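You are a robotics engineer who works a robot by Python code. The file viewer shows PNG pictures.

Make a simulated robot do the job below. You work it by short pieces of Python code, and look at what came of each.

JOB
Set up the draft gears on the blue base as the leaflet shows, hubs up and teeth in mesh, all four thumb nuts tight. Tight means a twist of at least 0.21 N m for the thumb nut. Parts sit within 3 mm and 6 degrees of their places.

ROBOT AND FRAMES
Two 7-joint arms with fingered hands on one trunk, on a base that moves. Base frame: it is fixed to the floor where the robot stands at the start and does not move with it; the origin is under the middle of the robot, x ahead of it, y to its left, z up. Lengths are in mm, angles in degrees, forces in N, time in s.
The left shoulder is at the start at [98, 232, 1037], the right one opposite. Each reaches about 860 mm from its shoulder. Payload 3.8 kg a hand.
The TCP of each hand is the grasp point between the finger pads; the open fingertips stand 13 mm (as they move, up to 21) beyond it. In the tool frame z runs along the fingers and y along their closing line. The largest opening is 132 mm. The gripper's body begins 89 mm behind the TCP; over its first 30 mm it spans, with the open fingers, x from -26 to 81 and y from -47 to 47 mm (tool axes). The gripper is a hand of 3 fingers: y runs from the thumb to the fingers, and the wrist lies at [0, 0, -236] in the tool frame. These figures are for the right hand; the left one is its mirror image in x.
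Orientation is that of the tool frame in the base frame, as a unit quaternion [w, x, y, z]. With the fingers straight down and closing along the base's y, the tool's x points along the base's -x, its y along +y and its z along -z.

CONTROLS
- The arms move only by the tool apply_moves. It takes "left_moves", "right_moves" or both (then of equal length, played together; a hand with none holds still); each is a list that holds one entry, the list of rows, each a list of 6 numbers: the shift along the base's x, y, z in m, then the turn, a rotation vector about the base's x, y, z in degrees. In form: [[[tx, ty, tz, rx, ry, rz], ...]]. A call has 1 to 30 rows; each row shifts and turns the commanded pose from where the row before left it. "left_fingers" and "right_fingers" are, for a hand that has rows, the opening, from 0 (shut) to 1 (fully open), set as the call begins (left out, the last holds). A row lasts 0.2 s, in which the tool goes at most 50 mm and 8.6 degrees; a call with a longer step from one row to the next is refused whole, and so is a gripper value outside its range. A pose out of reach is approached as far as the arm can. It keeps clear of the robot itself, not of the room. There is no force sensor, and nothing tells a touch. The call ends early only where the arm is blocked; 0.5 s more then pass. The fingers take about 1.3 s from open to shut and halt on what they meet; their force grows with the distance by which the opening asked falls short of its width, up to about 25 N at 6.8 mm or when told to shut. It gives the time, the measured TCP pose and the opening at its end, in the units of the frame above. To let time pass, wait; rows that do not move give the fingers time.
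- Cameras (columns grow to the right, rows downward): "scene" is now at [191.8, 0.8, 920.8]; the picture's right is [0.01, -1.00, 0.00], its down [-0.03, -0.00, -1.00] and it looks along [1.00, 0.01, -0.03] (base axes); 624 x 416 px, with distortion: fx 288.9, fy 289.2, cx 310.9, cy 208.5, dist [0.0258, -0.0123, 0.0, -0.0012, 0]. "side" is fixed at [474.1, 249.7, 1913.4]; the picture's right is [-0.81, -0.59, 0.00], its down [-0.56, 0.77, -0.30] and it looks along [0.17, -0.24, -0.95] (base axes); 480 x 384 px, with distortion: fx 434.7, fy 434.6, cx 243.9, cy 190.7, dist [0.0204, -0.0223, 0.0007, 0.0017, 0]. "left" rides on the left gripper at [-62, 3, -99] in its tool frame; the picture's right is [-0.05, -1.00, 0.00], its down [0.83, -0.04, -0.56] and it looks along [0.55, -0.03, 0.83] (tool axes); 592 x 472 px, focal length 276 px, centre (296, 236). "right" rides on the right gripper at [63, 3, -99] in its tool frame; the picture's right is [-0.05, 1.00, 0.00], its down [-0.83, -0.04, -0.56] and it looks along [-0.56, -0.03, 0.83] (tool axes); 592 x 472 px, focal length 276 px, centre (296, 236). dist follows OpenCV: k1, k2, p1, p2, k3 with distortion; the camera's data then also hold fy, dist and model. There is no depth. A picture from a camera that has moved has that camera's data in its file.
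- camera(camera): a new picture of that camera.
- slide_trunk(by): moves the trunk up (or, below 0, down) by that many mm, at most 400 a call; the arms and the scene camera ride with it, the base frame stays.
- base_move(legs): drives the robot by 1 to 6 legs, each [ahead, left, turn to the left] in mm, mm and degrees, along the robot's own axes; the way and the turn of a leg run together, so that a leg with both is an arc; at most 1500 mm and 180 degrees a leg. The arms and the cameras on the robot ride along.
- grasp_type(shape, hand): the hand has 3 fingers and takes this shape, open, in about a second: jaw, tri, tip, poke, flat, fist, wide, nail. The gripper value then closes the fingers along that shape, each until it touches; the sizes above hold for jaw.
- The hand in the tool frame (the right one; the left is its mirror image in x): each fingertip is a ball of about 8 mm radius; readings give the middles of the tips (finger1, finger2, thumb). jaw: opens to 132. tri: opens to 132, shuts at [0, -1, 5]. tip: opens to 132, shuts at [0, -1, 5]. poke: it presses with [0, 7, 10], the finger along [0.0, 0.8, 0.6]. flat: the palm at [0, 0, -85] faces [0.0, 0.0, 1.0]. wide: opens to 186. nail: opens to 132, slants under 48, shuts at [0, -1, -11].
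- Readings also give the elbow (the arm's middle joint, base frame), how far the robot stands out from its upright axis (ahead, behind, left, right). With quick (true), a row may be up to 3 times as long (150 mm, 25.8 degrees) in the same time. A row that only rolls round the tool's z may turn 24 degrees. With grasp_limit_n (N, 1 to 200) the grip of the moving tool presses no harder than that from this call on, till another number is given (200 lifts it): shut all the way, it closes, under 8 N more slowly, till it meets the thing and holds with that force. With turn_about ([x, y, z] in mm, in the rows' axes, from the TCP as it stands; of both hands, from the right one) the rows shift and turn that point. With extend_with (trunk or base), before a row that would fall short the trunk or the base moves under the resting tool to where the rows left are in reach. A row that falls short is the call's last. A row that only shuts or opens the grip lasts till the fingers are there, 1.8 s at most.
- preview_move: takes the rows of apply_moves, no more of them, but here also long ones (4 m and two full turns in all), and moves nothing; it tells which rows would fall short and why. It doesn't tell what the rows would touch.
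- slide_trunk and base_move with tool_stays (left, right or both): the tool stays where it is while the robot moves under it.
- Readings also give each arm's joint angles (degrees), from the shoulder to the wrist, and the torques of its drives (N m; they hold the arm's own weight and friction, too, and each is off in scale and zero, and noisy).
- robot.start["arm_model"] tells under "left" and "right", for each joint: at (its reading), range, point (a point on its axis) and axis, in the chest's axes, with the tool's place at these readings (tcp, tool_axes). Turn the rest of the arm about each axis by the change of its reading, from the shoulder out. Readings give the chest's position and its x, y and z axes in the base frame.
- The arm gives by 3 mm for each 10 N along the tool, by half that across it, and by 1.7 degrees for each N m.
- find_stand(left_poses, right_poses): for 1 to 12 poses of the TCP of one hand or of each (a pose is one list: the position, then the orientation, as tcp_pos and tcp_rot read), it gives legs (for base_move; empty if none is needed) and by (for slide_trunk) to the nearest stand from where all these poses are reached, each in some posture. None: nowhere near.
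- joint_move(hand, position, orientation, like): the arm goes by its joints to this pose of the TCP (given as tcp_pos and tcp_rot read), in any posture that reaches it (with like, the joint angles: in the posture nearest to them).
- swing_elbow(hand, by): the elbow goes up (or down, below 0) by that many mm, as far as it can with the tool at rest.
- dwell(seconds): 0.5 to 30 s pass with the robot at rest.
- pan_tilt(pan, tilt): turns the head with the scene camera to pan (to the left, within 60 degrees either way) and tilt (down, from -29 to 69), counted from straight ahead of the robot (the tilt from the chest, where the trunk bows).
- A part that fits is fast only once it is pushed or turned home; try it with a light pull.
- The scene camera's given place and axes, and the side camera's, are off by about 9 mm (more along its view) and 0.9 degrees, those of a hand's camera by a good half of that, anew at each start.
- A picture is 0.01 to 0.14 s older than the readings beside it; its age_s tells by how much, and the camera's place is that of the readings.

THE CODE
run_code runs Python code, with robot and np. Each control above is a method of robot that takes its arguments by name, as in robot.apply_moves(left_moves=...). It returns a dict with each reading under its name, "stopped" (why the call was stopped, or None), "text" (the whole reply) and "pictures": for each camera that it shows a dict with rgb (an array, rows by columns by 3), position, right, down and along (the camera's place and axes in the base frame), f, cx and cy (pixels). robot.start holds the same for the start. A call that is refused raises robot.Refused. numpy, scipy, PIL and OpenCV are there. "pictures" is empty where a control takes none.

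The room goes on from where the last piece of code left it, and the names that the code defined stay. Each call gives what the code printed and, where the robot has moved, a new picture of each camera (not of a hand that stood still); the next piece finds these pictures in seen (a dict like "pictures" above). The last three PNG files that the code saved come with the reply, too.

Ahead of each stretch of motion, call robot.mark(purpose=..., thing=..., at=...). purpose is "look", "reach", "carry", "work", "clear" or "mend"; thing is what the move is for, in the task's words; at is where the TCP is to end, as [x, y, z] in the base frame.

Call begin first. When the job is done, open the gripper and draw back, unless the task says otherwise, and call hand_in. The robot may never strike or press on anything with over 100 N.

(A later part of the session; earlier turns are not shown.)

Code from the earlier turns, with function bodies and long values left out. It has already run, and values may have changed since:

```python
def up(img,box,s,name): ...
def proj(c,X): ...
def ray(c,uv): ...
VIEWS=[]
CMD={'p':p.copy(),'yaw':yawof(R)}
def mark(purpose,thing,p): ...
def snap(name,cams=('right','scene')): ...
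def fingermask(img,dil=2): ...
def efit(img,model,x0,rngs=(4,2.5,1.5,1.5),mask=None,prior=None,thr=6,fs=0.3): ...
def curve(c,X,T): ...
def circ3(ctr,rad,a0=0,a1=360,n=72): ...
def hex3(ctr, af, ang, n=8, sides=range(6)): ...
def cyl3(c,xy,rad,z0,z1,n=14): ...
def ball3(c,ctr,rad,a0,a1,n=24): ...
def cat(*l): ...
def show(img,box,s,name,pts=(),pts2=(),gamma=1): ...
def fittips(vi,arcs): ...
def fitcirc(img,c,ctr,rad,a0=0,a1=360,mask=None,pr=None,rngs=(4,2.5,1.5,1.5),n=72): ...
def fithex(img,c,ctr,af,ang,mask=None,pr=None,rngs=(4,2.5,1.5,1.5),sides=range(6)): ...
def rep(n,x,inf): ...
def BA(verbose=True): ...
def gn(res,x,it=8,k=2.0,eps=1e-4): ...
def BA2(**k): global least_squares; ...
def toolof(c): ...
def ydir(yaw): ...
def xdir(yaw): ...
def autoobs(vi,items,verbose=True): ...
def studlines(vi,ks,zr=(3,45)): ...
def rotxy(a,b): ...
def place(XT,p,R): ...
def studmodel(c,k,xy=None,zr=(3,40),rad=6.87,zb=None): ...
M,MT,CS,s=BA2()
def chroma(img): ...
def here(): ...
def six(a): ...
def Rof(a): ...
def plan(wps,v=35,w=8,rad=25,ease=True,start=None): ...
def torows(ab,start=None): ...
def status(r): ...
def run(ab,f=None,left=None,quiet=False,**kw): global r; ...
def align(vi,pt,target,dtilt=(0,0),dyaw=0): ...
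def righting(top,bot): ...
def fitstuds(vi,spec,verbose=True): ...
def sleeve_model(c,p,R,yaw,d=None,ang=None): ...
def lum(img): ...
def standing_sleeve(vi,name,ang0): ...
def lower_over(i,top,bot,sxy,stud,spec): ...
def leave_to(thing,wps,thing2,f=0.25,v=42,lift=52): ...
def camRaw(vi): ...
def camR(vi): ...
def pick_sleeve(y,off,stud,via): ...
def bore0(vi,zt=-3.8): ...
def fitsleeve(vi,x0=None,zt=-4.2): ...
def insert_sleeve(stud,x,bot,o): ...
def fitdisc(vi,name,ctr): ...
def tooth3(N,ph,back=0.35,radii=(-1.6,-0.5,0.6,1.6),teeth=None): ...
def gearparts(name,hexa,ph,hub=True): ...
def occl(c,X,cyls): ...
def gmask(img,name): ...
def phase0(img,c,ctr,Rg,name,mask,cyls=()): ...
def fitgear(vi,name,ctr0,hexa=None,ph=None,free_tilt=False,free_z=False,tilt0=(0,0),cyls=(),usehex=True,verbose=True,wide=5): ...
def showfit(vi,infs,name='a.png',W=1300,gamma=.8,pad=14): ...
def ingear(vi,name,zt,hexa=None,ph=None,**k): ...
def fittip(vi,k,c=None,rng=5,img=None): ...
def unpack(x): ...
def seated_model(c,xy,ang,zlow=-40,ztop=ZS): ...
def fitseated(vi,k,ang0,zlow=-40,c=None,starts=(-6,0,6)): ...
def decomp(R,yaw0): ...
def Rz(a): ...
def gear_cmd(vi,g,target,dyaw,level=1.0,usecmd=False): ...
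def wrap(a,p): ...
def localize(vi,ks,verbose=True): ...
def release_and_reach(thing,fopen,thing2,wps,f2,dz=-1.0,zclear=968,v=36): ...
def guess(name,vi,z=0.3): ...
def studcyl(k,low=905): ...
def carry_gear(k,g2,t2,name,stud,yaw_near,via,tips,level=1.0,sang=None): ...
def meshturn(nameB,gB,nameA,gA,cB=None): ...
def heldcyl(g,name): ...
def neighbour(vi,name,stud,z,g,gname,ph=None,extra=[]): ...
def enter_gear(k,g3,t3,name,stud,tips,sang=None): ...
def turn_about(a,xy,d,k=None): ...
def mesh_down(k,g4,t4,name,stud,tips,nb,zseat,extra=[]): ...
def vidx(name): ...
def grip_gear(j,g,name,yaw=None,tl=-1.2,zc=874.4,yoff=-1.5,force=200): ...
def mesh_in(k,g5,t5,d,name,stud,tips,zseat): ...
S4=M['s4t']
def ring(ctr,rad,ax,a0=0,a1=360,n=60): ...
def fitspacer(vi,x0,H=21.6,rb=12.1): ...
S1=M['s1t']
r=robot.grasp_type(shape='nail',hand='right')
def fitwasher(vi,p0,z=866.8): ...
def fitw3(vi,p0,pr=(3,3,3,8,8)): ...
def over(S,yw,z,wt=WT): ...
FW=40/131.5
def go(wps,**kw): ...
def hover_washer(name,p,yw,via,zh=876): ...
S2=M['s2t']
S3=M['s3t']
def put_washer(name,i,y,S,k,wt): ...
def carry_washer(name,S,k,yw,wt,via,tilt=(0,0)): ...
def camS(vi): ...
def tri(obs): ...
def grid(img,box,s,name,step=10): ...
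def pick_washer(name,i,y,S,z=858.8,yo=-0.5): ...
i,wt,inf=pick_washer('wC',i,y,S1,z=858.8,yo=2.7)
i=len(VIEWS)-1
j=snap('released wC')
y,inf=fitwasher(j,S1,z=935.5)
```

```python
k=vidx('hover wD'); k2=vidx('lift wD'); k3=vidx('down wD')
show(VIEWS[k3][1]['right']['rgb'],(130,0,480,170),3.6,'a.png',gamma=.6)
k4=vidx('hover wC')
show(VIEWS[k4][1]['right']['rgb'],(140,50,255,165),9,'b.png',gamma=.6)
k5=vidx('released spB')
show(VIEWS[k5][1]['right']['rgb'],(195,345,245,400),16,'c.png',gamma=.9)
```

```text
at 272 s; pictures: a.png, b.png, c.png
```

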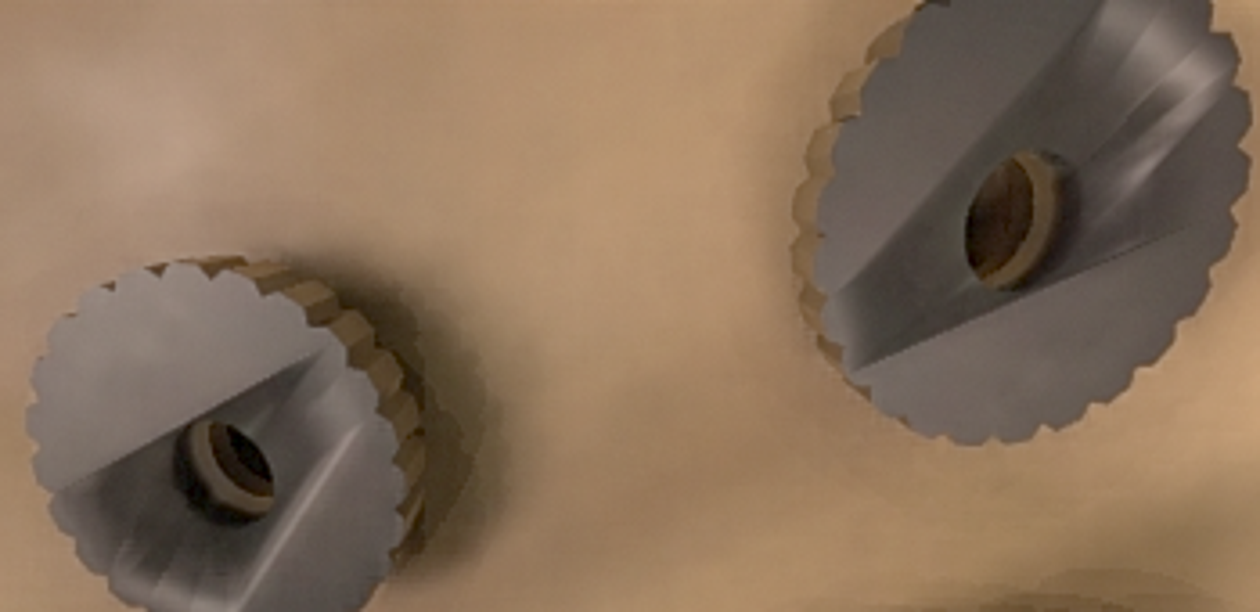

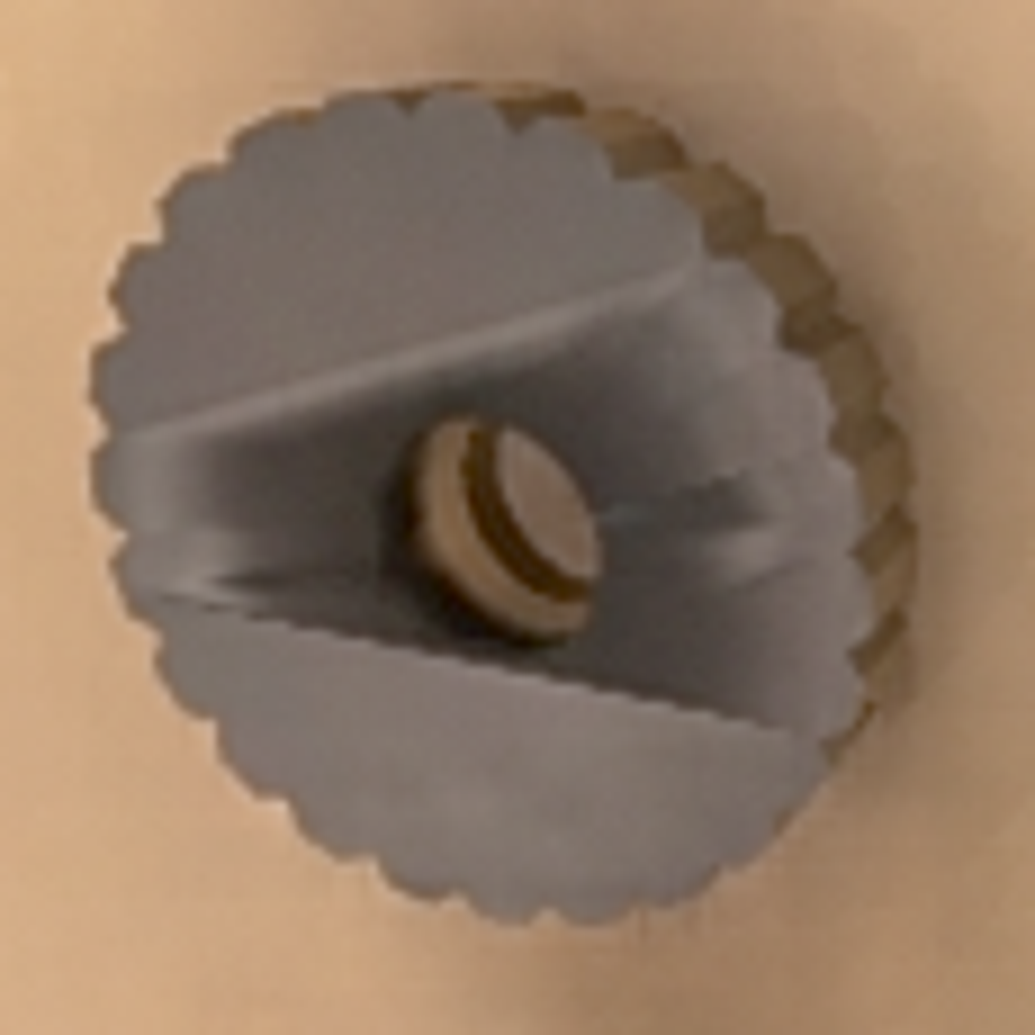

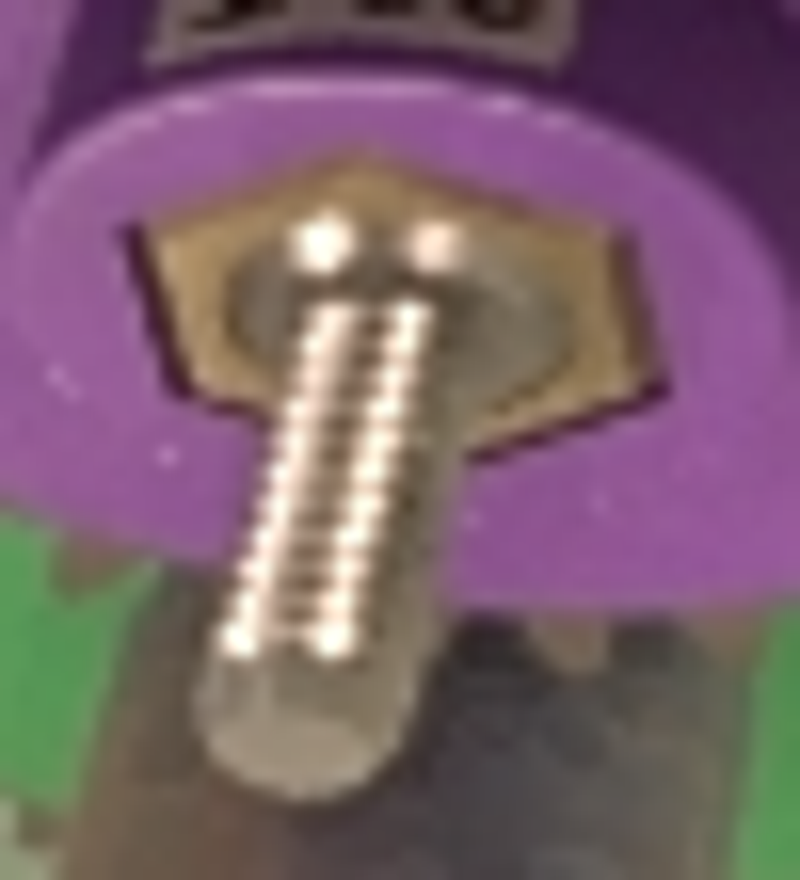

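```python
def nutrim(ctr,R_,ph,ax=(0,0),n=144,amp=0.45):
    a=(np.arange(n)+.5)/n*2*np.pi; rr=lambda a:R_+amp*(2*np.abs(np.cos(12*(a-np.radians(ph))))-1.27)
    P=lambda a:np.c_[rr(a)*np.cos(a),rr(a)*np.sin(a),0*a]
    X=P(a); T=np.c_[-np.sin(a),np.cos(a),0*a]; Rm=rotxy(*ax); return X@Rm.T+ctr,T@Rm.T
obs={}
for nm,views,p0 in (('nB',['hover wD','down wD','lift wD'],(451.5,381.5)),('nC',['hover wD','lift wD'],(464,443.5)),('nA',['hover wC','down wC','lift wC'],(724.5,358.5))):
    for vn in views:
        k=vidx(vn); c=camR(k); img=VIEWS[k][1]['right']['rgb']; best=None
        for dx in (-1.5,0,1.5):
            for dy in (-1.5,0,1.5):
                y,inf=efit(lum(img),lambda y:curve(c,*circ3([y[0],y[1],879.9],y[2],n=96)),[p0[0]+dx,p0[1]+dy,14.6],rngs=(5,3,2),thr=4,fs=.8)
                if best is None or inf['inl']>best[1]['inl']: best=(y,inf)
        y,inf=best
        yh,ih=efit(lum(img),lambda q:curve(c,*circ3([q[0],q[1],879.9],q[2],n=40)),[y[0],y[1],4.4],rngs=(3,2,1.5),thr=4)
        print(nm,vn,y,inf['inl'],inf['n'],'hole',yh,ih['inl'],'cam z',round(c['t'][2],1))
        obs[nm,vn]=(y,inf,ih)
k=vidx('lift wD'); show(VIEWS[k][1]['right']['rgb'],(160,0,450,170),4.3,'a.png',[obs['nB','lift wD'][1]['p'],obs['nC','lift wD'][1]['p'],obs['nB','lift wD'][2]['p'],obs['nC','lift wD'][2]['p']],gamma=.6)
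k=vidx('released wC'); cs=camS(k); P=M['nA']
show(VIEWS[k][1]['scene']['rgb'],(255,150,295,185),28,'b.png',[proj(cs,circ3([P[0],P[1],879.9],15)[0]),proj(cs,circ3([P[0],P[1],868],15,90,270,30)[0])],[proj(cs,circ3([P[0],P[1],863],9,90,270,30)[0])],gamma=.6)
k=vidx('spB down'); grid(VIEWS[k][1]['right']['rgb'],(60,150,560,330),2.5,'c.png',20)
```

```text
nB hover wD [451.7  381.58  14.67] 56 96 hole [451.72 381.67   4.1 ] 28 cam z 980.6
nB down wD [451.31 382.44  14.67] 55 92 hole [451.4  382.67   4.02] 33 cam z 962.2
nB lift wD [450.29 382.42  14.77] 55 94 hole [450.07 382.5    4.06] 23 cam z 992.9
nC hover wD [464.26 442.93  14.77] 50 64 hole [464.09 442.7    4.05] 29 cam z 980.6
nC lift wD [463.04 444.16  14.88] 66 89 hole [463.11 444.03   4.11] 25 cam z 992.9
nA hover wC [725.68 359.28  14.85] 57 96 hole [725.78 359.28   4.2 ] 25 cam z 984.3
nA down wC [725.29 360.06  14.78] 51 84 hole [725.44 360.14   4.17] 25 cam z 963.4
nA lift wC [724.72 359.67  14.85] 58 94 hole [724.85 359.79   4.15] 25 cam z 994.7
at 272 s; pictures: a.png, b.png, c.png
```

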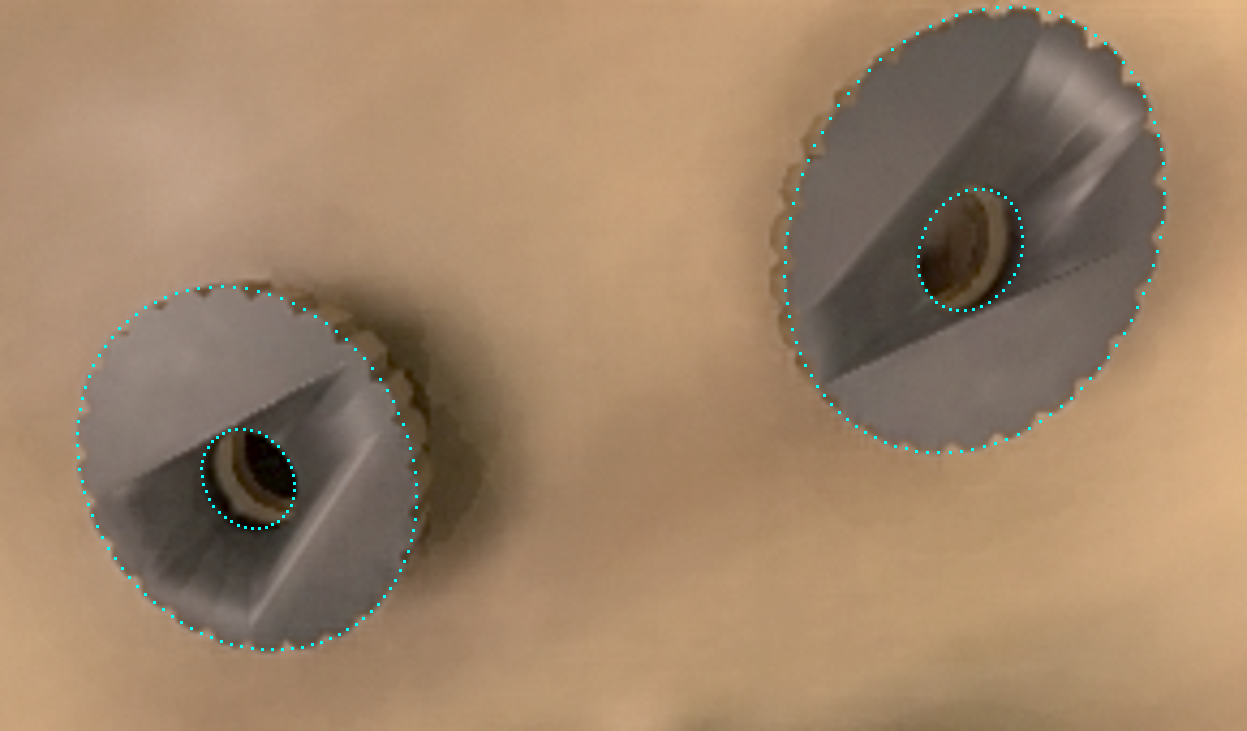

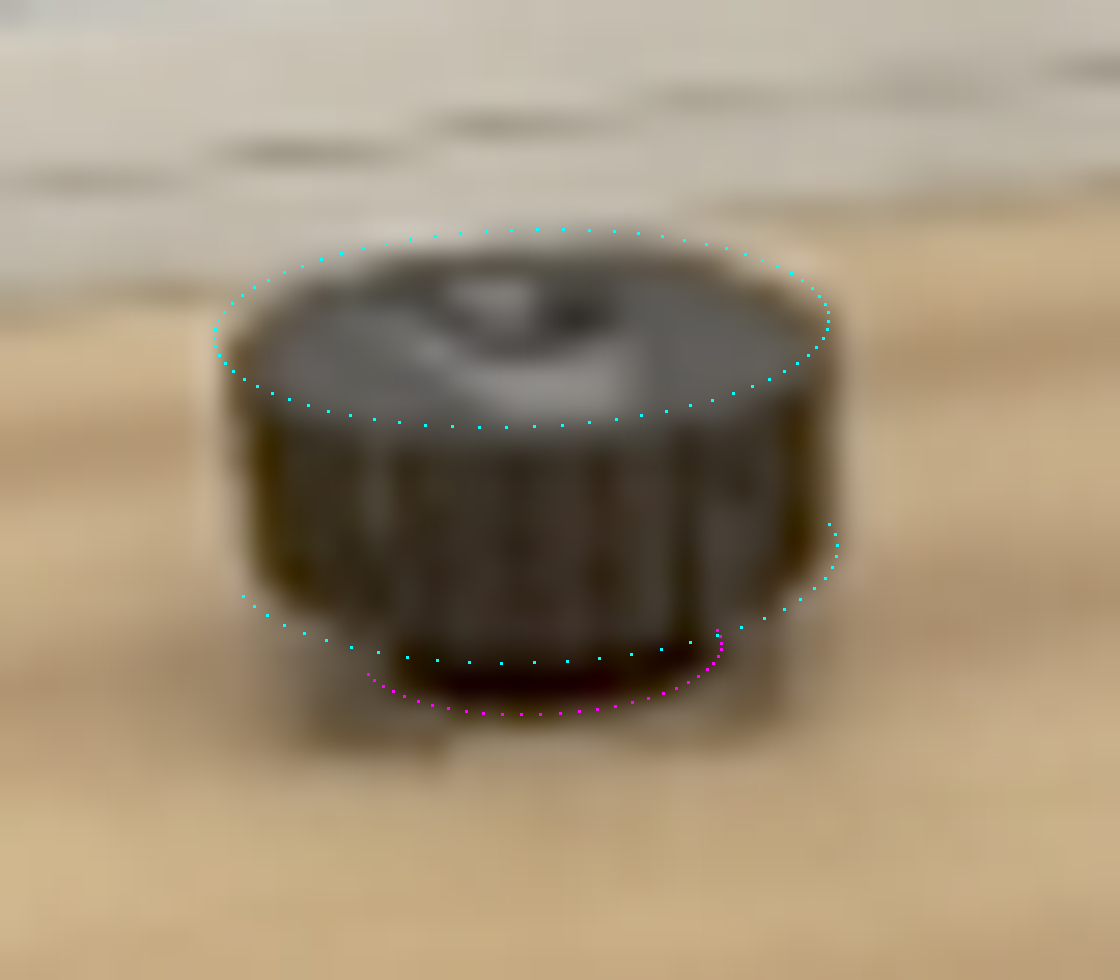

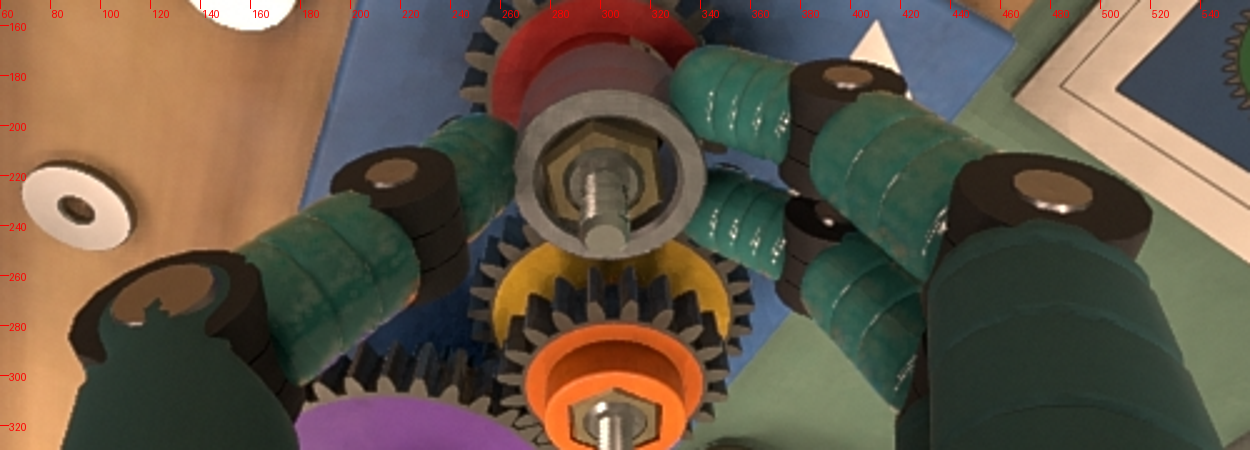

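```python
def ontoolx(vi,uv,xp):
    c=camR(vi); pT,RT=toolof(c); d=RT.T@ray(c,np.array([uv],float))[0]; o=RT.T@(c['t']-pT); return o+d*(xp-o[0])/d[0]
k=vidx('spB down')
print(26,ontoolx(k,(399,180.5),22.3),ontoolx(k,(216,218.5),12.7),ontoolx(k,(481,226),23.8),ontoolx(k,(125,267),12.8))
k=vidx('hover spA')
print(46.5,ontoolx(k,(426,181),22.3),ontoolx(k,(190,220),12.7),ontoolx(k,(508,230),23.8),ontoolx(k,(100,274),12.8))
print(r['text'])
for nm,S in (('1',S1),('2',S2),('3',S3),('4',S4)):
    for y0 in (110,95,80):
        ab=np.array([np.r_[S[:2],985,-70,0,0],np.r_[S[:2],965,20,0,0],np.r_[S[:2],960,y0,0,0]])
        pv=robot.preview_move(right_moves=[torows(ab)]); print(nm,y0,pv['text'][:200].replace('\n',' | '))
```

```text
26 [ 22.3   35.14 -14.96] [ 12.7  -29.06 -19.36] [ 23.8   44.69 -47.41] [ 12.8  -48.52 -44.93]
46.5 [ 22.3   43.73 -16.33] [ 12.7  -38.33 -19.71] [ 23.8   49.72 -49.53] [ 12.8  -54.1  -47.59]
time_s: 271.7
left_tcp_pos: [795.1, 544.1, 1170.4]
left_tcp_rot: [0.002, 0.217, 0.976, -0.002]
left_width: 131.9
left_shape: jaw
left_fingertips: [[-11.5, 74.3, 4.5], [11.8, 73.8, 4.5], [-0.2, -74.8, 3.9]]
left_joint angles: [122.9, 99.9, -69.4, 112.3, -58.2, 111.6, -43.4]
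left_joint torques: [7.94, -0.09, 5.04, -0.66, 0.3, -0.27, -0.13]
left_elbow: [684.7, 794.1, 1281.2]
right_tcp_pos: [728.9, -95.0, 930.6]
right_tcp_rot: [-0.001, 0.739, 0.673, -0.002]
right_width: 38.2
right_shape: nail
right_fingertips: [[12.5, 27.4, -11.0], [-12.6, 27.8, -10.1], [-0.3, -29.1, -11.5]]
right_joint angles: [95.3, 63.7, -72.3, 82.4, 94.0, -88.4, 20.2]
right_joint torques: [15.55, 5.97, 7.4, 0.05, 0.11, 0.09, -0.11]
right_elbow: [436.2, -141.9, 1177.3]
right joints allow a turn about the tool's z of: [150.0, -190.0]
trunk travel left (down, up): [-443.0, 38.0]
robot x, y, heading: [331.5, 379.3, -25.2]
stands out: [640.0, 280.0, 594.0, 502.0]
chest position: [344.0, 377.1, 1147.0]
chest axes: [[0.8674, -0.405, -0.2891], [0.423, 0.9061, 0.0], [0.262, -0.1223, 0.9573]]
head pan, tilt: [-21.9, 28.0]
1 110 every row is in reach | right fingertips at the last pose, as now bent (base frame): [[699.0, -105.0, 972.0], [701.0, -81.0, 971.0], [757.0, -98.0, 973.0]]
1 95 every row is in reach | right fingertips at the last pose, as now bent (base frame): [[697.0, -97.0, 972.0], [706.0, -75.0, 971.0], [755.0, -106.0, 973.0]]
1 80 every row is in reach | right fingertips at the last pose, as now bent (base frame): [[698.0, -89.0, 972.0], [712.0, -70.0, 971.0], [751.0, -112.0, 973.0]]
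2 110 every row is in reach | right fingertips at the last pose, as now bent (base frame): [[702.0, -167.0, 972.0], [704.0, -143.0, 971.0], [760.0, -160.0, 973.0]]
2 95 every row is in reach | right fingertips at the last pose, as now bent (base frame): [[701.0, -159.0, 972.0], [709.0, -137.0, 971.0], [758.0, -168.0, 973.0]]
2 80 every row is in reach | right fingertips at the last pose, as now bent (base frame): [[701.0, -151.0, 972.0], [715.0, -132.0, 971.0], [755.0, -175.0, 973.0]]
3 110 right hand would fall short: row 3 (row 3: joint 7 at its end (1 is at the shoulder); short by 1.0 mm and 4.0 degrees; another posture of the arm reaches the last pose; with extend_with the robot look
3 95 every row is in reach | right fingertips at the last pose, as now bent (base frame): [[646.0, -203.0, 972.0], [655.0, -181.0, 971.0], [704.0, -212.0, 973.0]]
3 80 every row is in reach | right fingertips at the last pose, as now bent (base frame): [[647.0, -195.0, 972.0], [661.0, -176.0, 971.0], [701.0, -218.0, 973.0]]
4 110 right hand would fall short: row 3 (row 3: joint 7 at its end (1 is at the shoulder); short by 1.0 mm and 18.0 degrees; another posture of the arm reaches the last pose; with extend_with the robot loo
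4 95 right hand would fall short: row 3 (row 3: joint 7 at its end (1 is at the shoulder); short by 1.0 mm and 3.0 degrees; another posture of the arm reaches the last pose; with extend_with the robot look
4 80 every row is in reach | right fingertips at the last pose, as now bent (base frame): [[633.0, -266.0, 972.0], [647.0, -246.0, 971.0], [687.0, -289.0, 973.0]]
at 272 s; pictures: scene, side
```

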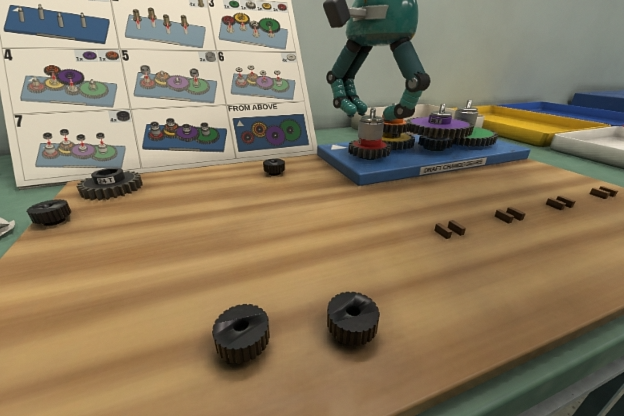

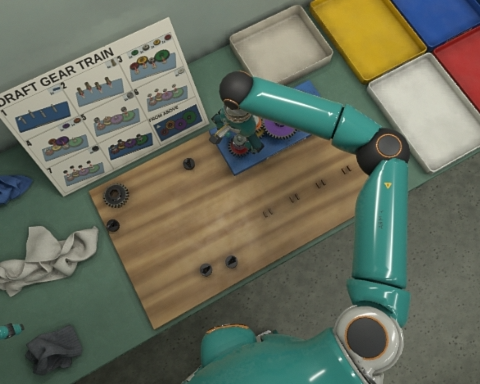

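```python
NZ=879.7; NR=14.8
def fitnut(vi,p0,z=None,free=False,pr=(3,3,2,4,4),search=1.5):
    c=camR(vi); img=VIEWS[vi][1]['right']['rgb']; fm=fingermask(img,1); best=None; L=lum(img)
    z=p0[2] if z is None else z
    if not free: pr=(9,9,.01,.01,.01)
    for dx in (-search,0,search):
        for dy in (-search,0,search):
            y,inf=efit(L,lambda y:curve(c,*cat(ring(y[:3],NR,y[3:5],n=96),ring(y[:3],4.12,y[3:5],n=32))),[p0[0]+dx,p0[1]+dy,z,0,0],rngs=(4,2.5,2),mask=fm,prior=pr,thr=4,fs=.7)
            if best is None or inf['inl']-inf['med']>best[1]['inl']-best[1]['med']: best=(y,inf)
    return best
mark('clear','washer',[*CMD['p'][:2],978])
a=here(); a[2]=978
run(plan([a],v=26),quiet=True)
r=robot.grasp_type(shape='jaw',hand='right')
na=np.r_[724.6,358.8,NZ]; yw=20
hv=np.r_[na[:2]-1.5*ydir(yw)[:2],903,yw,0,0]
mark('reach','thumb nut',hv)
go([np.r_[hv[:2]+[-5,-22],975,-5,0,0],hv+[0,0,25,-3,0,0],hv],v=30,w=8.4,rad=25,f=0.28)
i=snap('hover nA'); y,inf=fitnut(i,na); pT,RT=toolof(camR(i))
print(y,inf['inl'],inf['n'],'in tool',RT.T@(y[:3]-pT),pT)
show(VIEWS[i][1]['right']['rgb'],(200,110,400,290),5.5,'a.png',[inf['p']],gamma=.7)
```

```text
t 276.8 stopped None | cmd [725.11 357.39 903.    20.     0.     0.  ] | err [0.57 0.68 0.  ] rot err [-0.04  0.11  0.03] | w 37.9 [[12.4, 25.9, 5.3], [-12.3, 25.2, 4.9], [-0.2, -28.5, 3.7]] 
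  q [97.3, 42.9, -71.9, 69.9, 89.1, -88.6, -62.2] tq [17.36, 5.71, 6.8, 0.75, 0.03, 0.13, -0.09] chest z 1147.7
[724.12 357.86 879.7   -0.     0.  ] 90 118 in tool [ 1.84  0.56 23.83] [726.13 357.93 903.52]
at 277 s; pictures: scene, right, side, a.png
```

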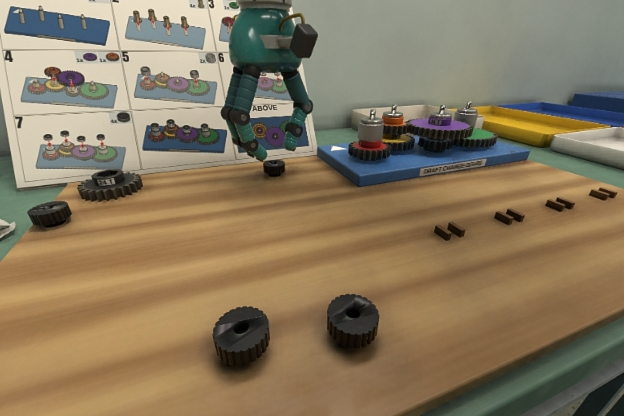

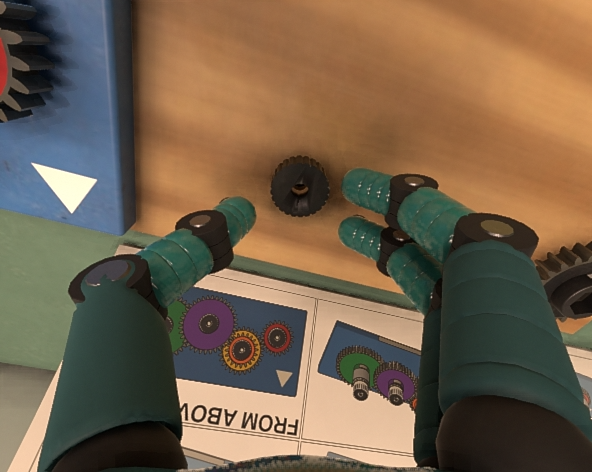

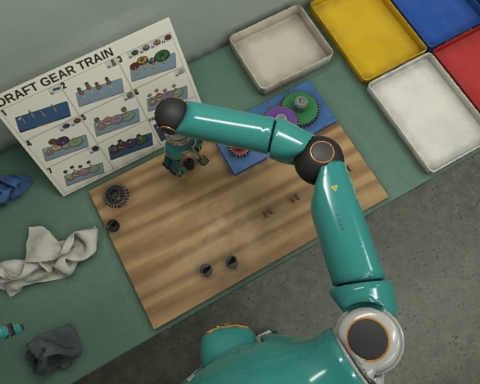

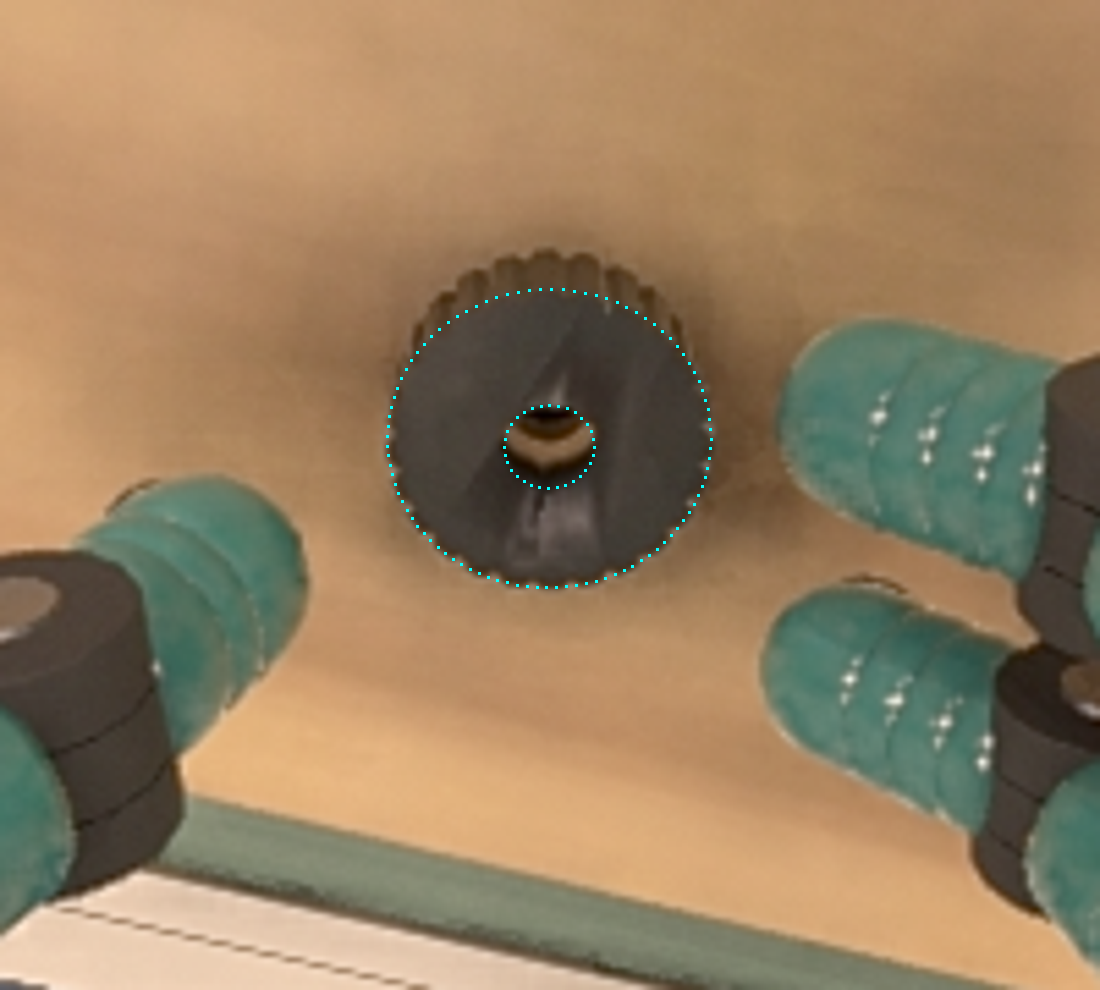

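```python
def grip_nut(name,i,y,z=878.6):
    pT=toolof(camR(i))[0]; yw=CMD['yaw']
    g=np.r_[here()[:2]+(y[:2]-pT[:2])-1.5*ydir(yw)[:2],z,yw,0,0]
    mark('reach','thumb nut',g)
    run(plan([g],v=12),quiet=True)
    run([here()]*3,f=0,grasp_limit_n=10)
    i=snap('grip '+name); pT,RT=toolof(camR(i)); y,inf=fitnut(i,np.r_[pT[:2]+1.5*ydir(yw)[:2],NZ],free=True,pr=(5,5,.5,3,3))
    nt=RT.T@(y[:3]-pT); print(y,inf['inl'],inf['n'],'in tool',nt,pT)
    show(VIEWS[i][1]['right']['rgb'],(240,150,370,270),9,'a.png',[inf['p']],gamma=.7)
    return i,nt
i,nt=grip_nut('nA',i,y)
up(VIEWS[i][1]['scene']['rgb'],(230,125,320,195),12,'b.png')
```

```text
t 280.0 stopped None | cmd [723.62 355.91 878.6   20.     0.     0.  ] | err [1.82 1.27 2.2 ] rot err [ 0.06  0.15 -0.09] | w 22.5 [[11.7, 19.4, 5.6], [-11.5, 19.0, 4.9], [0.0, -20.6, 4.2]] 
  q [96.0, 42.6, -74.0, 69.8, 88.8, -85.7, -62.1] tq [17.93, 5.84, 6.87, 0.55, 0.14, 0.09, -0.12] chest z 1147.7
[723.91 358.1  880.52   0.13   0.67] 66 89 in tool [ 1.51  1.13 -0.78] [725.71 357.55 879.74]
at 280 s; pictures: scene, right, side, a.png, b.png
```

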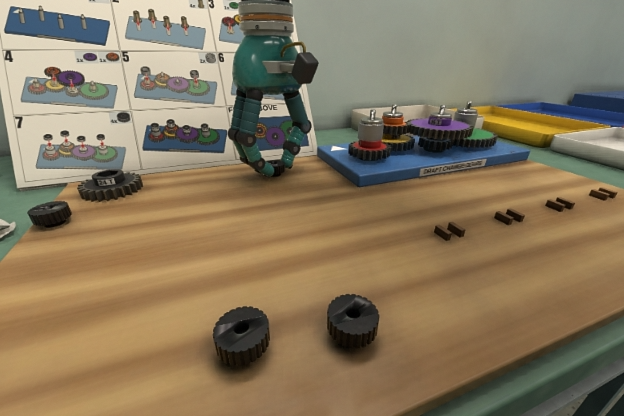

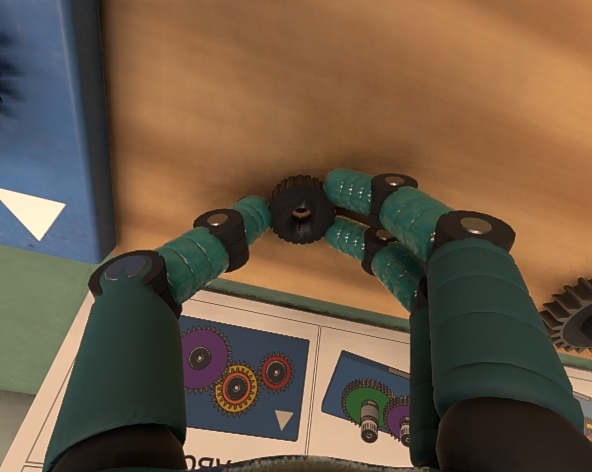

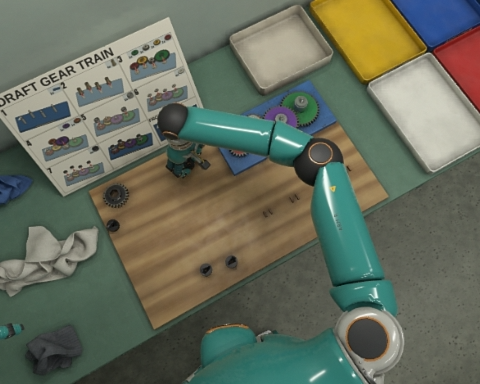

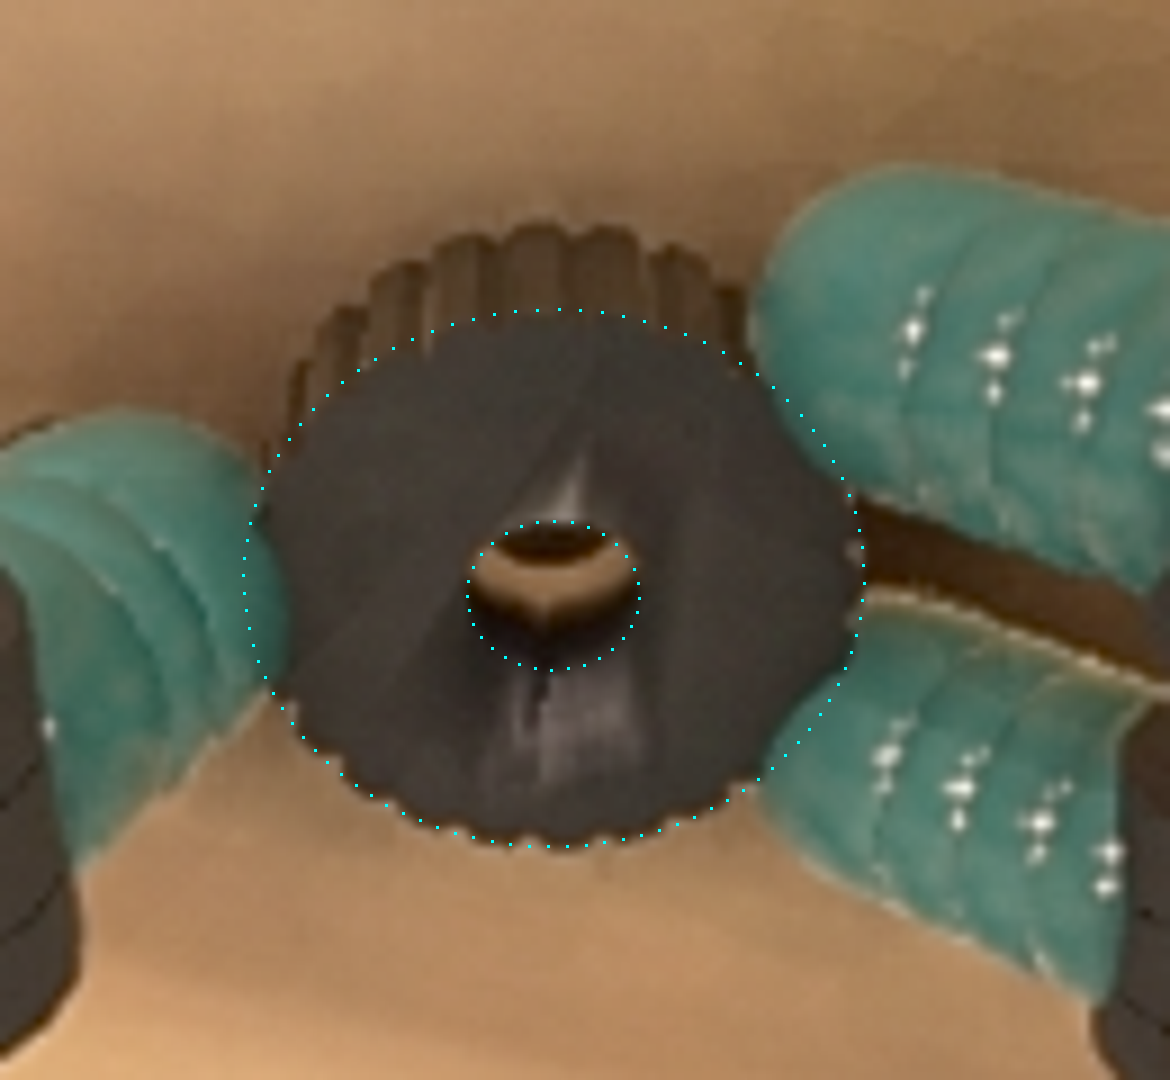

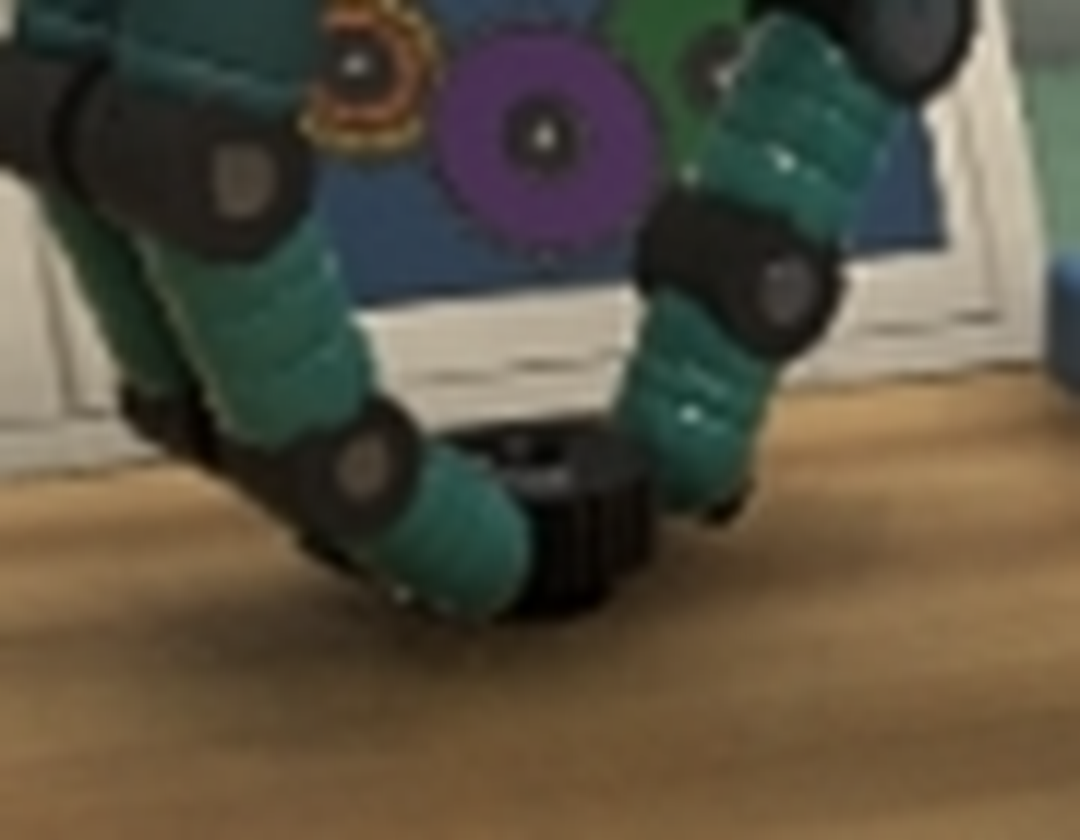

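```python
def fitnut2(vi,p0,pr=(5,5,.4,4,4),search=1.0):
    c=camR(vi); img=VIEWS[vi][1]['right']['rgb']; fm=fingermask(img,1); best=None; L=(255*(img/255.)**.7)
    d=c['t'][:2]-np.array(p0[:2]); a=np.degrees(np.arctan2(d[1],d[0]))
    def parts(y):
        dn=-rotxy(y[3],y[4])[:,2]
        return cat(ring(y[:3],NR,y[3:5],a+45,a+315,80),ring(y[:3],4.12,y[3:5],n=32),ring(y[:3]+12*dn,NR,y[3:5],a-45,a+45,40))
    for dx in (-search,0,search):
        for dy in (-search,0,search):
            y,inf=efit(lum(L),lambda y:curve(c,*parts(y)),[p0[0]+dx,p0[1]+dy,p0[2],0,0],rngs=(3,2,1.5),mask=fm,prior=pr,thr=4,fs=.7)
            if best is None or inf['inl']-inf['med']>best[1]['inl']-best[1]['med']: best=(y,inf)
    y,inf=best; return y,y[:3]-16.8*rotxy(y[3],y[4])[:,2],inf
def innut(vi,nt,**kw):
    pT,RT=toolof(camR(vi)); y,bot,inf=fitnut2(vi,pT+RT@nt,**kw)
    print('nut',y,'bottom',bot,inf['inl'],inf['n'],'in tool',RT.T@(y[:3]-pT),RT.T@(bot-pT)); return y,bot,inf
y,bot,inf=innut(i,np.array([1.2,1.1,-0.3]))
def carry_nut(name,S,k,yw,nt,via):
    hov=np.r_[0,0,0,yw,0,0]; hov[:3]=np.r_[S[:2],968.8]-Rof(hov)@nt; a=here()
    mark('carry','thumb nut',hov-[0,0,5,0,0,0])
    ab=[a+[0,0,z,0,0,0] for z in (1.5,5,12)]
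    ab=np.vstack([ab,plan(via+[hov+[0,0,20,-3,0,0],hov],v=34,w=8.4,rad=20,start=ab[-1])])
    pv=robot.preview_move(right_moves=[torows(ab)]); assert 'every row is in reach' in pv['text'],pv['text']
    run(ab)
    i=snap(name+' over s'+k); localize(i,[q for q in '1234' if q!=k])
    y,bot,inf=innut(i,nt); c=camR(i); print(S)
    show(VIEWS[i][1]['right']['rgb'],(230,130,380,280),7.5,'a.png',[inf['p']],[proj(c,circ3(S,3)[0]),proj(c,circ3([*S[:2],935.5],14.5)[0])],gamma=.7)
    return i,y,bot
nt=np.array([1.2,1.1,-0.3])
i,y,bot=carry_nut('nA',S1,'1',108,nt,[np.r_[720,335,985,58,0,0]])
up(VIEWS[i][1]['scene']['rgb'],(325,65,425,150),11,'b.png')
```

```text
nut [725.15 358.55 878.03   0.67  -2.99] bottom [726.03 358.74 861.26] 85 121 in tool [0.18 1.13 1.7 ] [-0.75  1.01 18.48]
t 283.6 stopped None | cmd [698. 225. 968. 108.   0.   0.] | err [ 0.   -0.25  0.4 ] rot err [-0.05 -0.11  0.33] | w 22.2 [[11.7, 19.4, 5.6], [-12.2, 18.2, 4.9], [0.0, -20.6, 4.2]] 
  q [97.0, 64.4, -68.1, 82.4, 94.5, -93.6, -158.1] tq [15.42, 5.61, 7.13, -0.09, 0.02, 0.11, -0.07] chest z 1146.4
  tip 2 [ 0.89 -1.43] 3.49 30 37 False
  tip 3 [-1. -1.] 3.0 0 0 False
  tip 4 [-1. -1.] 3.0 0 0 False
nut [697.44 223.9  966.66   2.41  -0.69] bottom [697.65 224.61 949.87] 87 117 in tool [-0.11  1.28  2.13] [-0.75  0.88 18.91]
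[697.8  224.38 948.41]
at 284 s; pictures: scene, right, side, a.png, b.png
```

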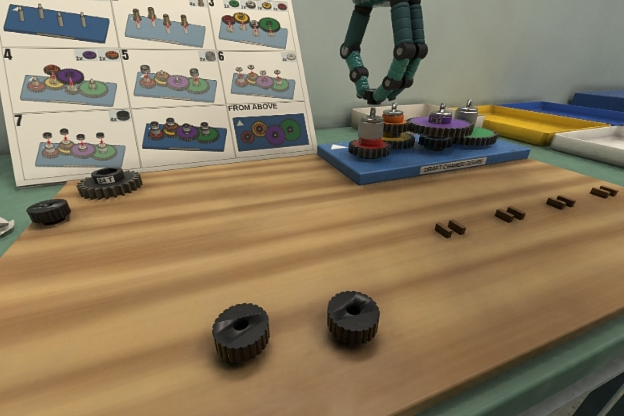

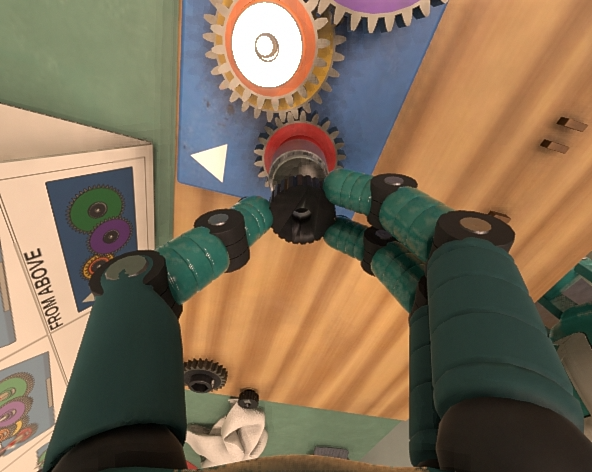

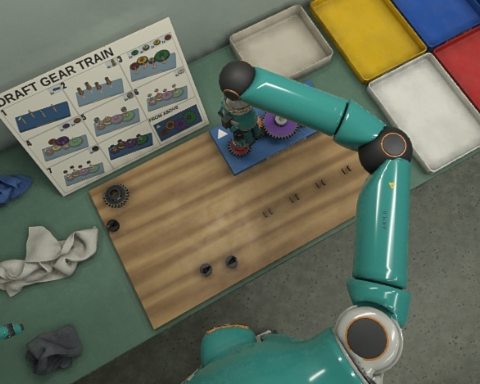

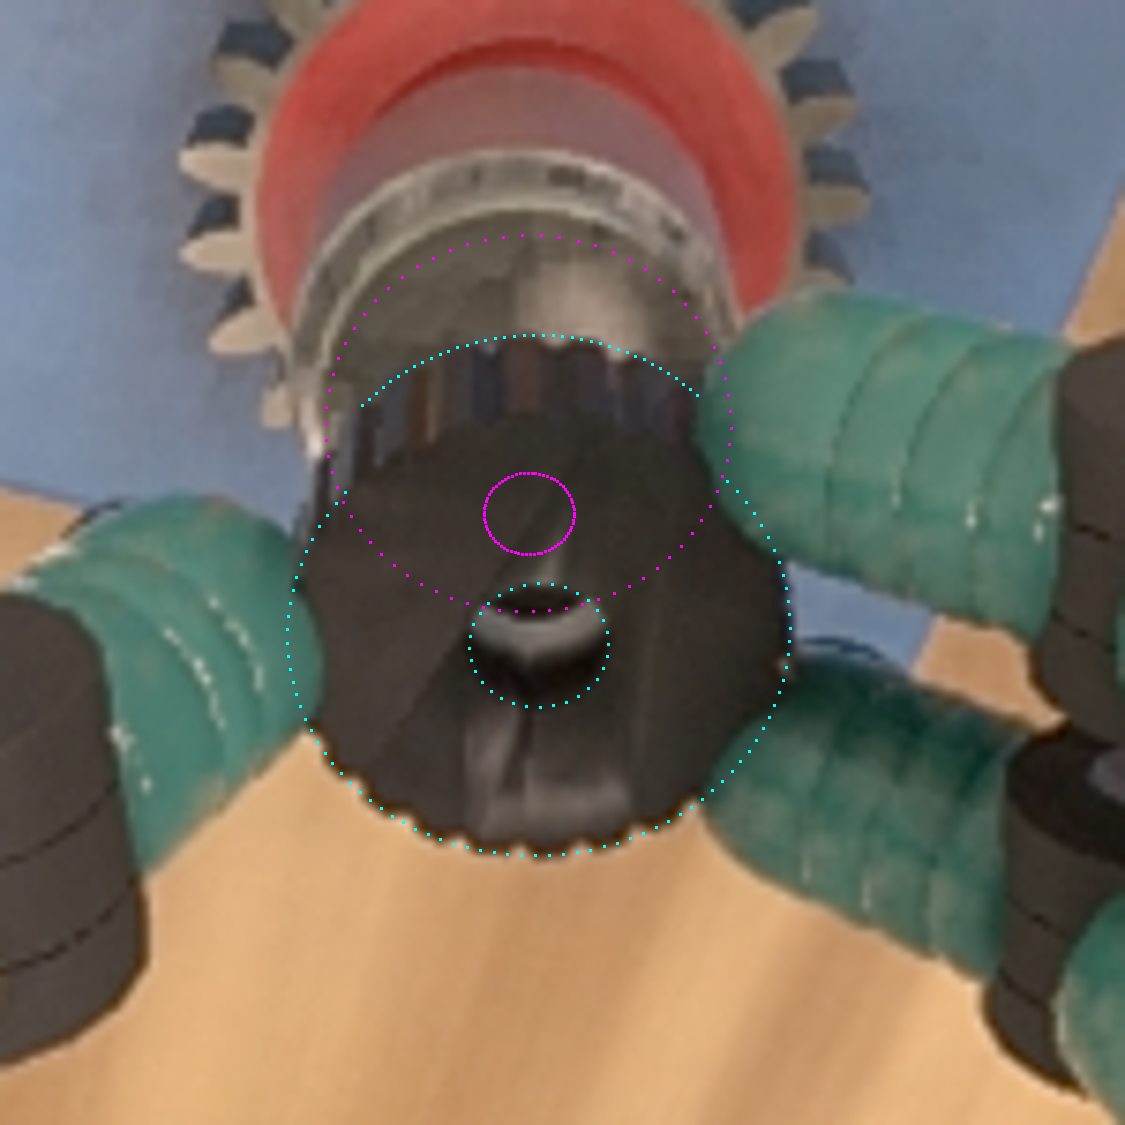

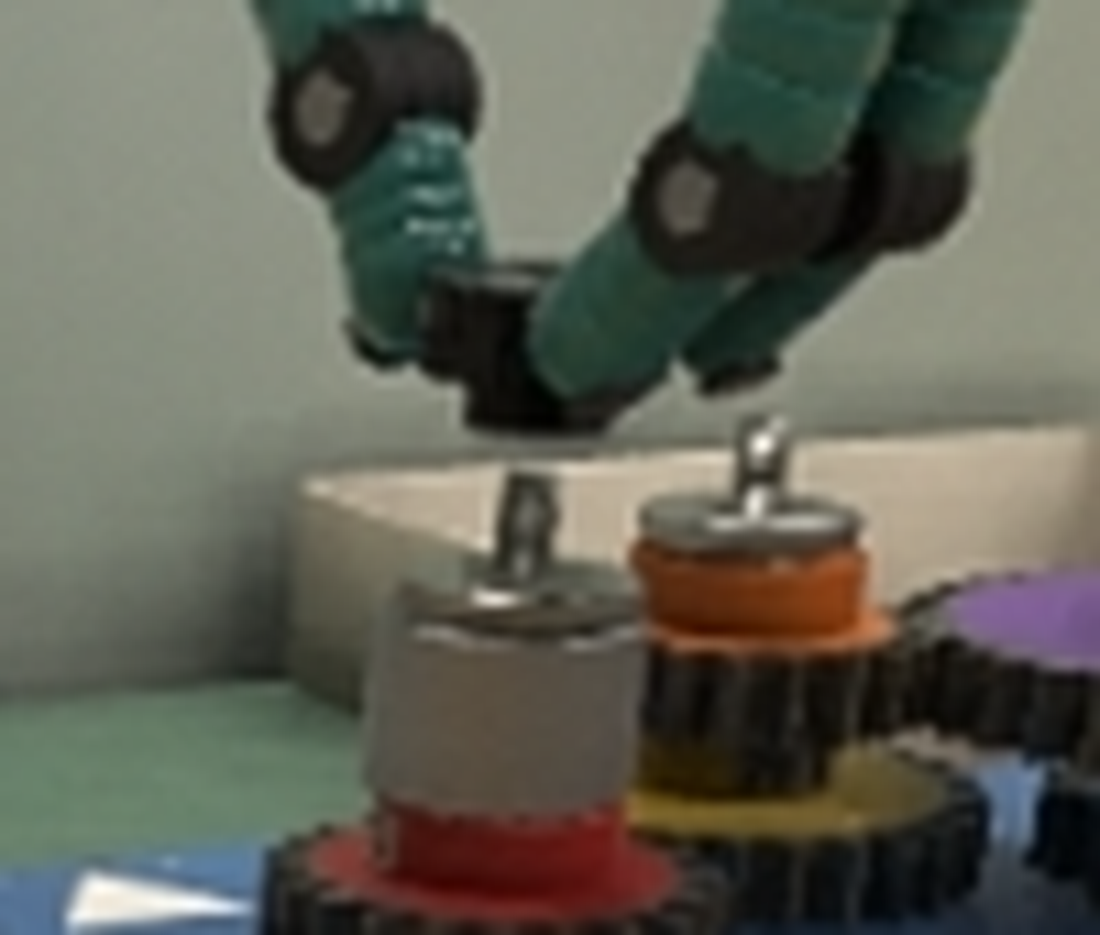

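```python
for vn in ('hover nA','grip nA'):
    k=vidx(vn); c=camR(k); img=VIEWS[k][1]['right']['rgb']; fm=fingermask(img,1); L=(255*(img/255.)**.7)
    p0=np.array([724.2,358.1]); d=c['t'][:2]-p0; a=np.degrees(np.arctan2(d[1],d[0]))
    mk=lambda q:curve(c,*cat(circ3([q[0],q[1],NZ],q[2],a+45,a+315,80),circ3([q[0],q[1],NZ],q[4],n=32),circ3([q[0],q[1],NZ-q[3]],q[2],a-45,a+45,40)))
    q,inf=efit(lum(L),mk,[*p0,14.8,11.5,4.1],rngs=(3,2,1.5),mask=fm,thr=4,fs=.7); pT,RT=toolof(c); print(vn,q,inf['inl'],inf['n'],RT.T@(np.r_[q[:2],NZ]-pT),pT[2]-VIEWS[k][3][2])
c=camR(i); img=VIEWS[i][1]['right']['rgb']; ov=[]
for nm,ctr,rad,kw in (('washer2',[*S2[:2],935.5],14.8,{}),('tip2',S2,3.4,dict(rngs=(2.5,1.5,1))),('hole2',[*S2[:2],935.5],5.0,dict(rngs=(2,1.5,1)))):
    q,inf=fitcirc(lum(img),c,np.array(ctr)+[0.8,-1.4,0],rad,**kw); rep(nm,q-[*S2[:2],0],inf)
d=c['t'][:2]-S1[:2]; a=np.degrees(np.arctan2(d[1],d[0]))
q,inf=fitcirc(lum(img),c,[S1[0]+.8,S1[1]-1.4,935.5],14.4,a-75,a+60,pr=.1,rngs=(3,2,1.5)); rep('washer1',q-[*S1[:2],0],inf)
show(img,(200,0,380,200),6,'a.png',ov,gamma=1.2)
```

```text
hover nA [724.08 357.89  14.84   9.84   4.06] 118 151 [ 1.87  0.61 23.83] 0.5202154298507367
grip nA [724.23 358.16  14.96   9.42   4.08] 86 118 [1.18 1.08 0.04] 1.1376192175590631
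washer2 [ 0.92 -1.32 14.39] n 72 / 72 med 0.11
tip2 [ 0.91 -1.44  3.49] n 54 / 66 med 0.28
hole2 [ 0.95 -1.34  5.  ] n 72 / 72 med 0.16
washer1 [ 0.77 -1.88 14.23] n 67 / 72 med 0.07
at 284 s; pictures: a.png
```

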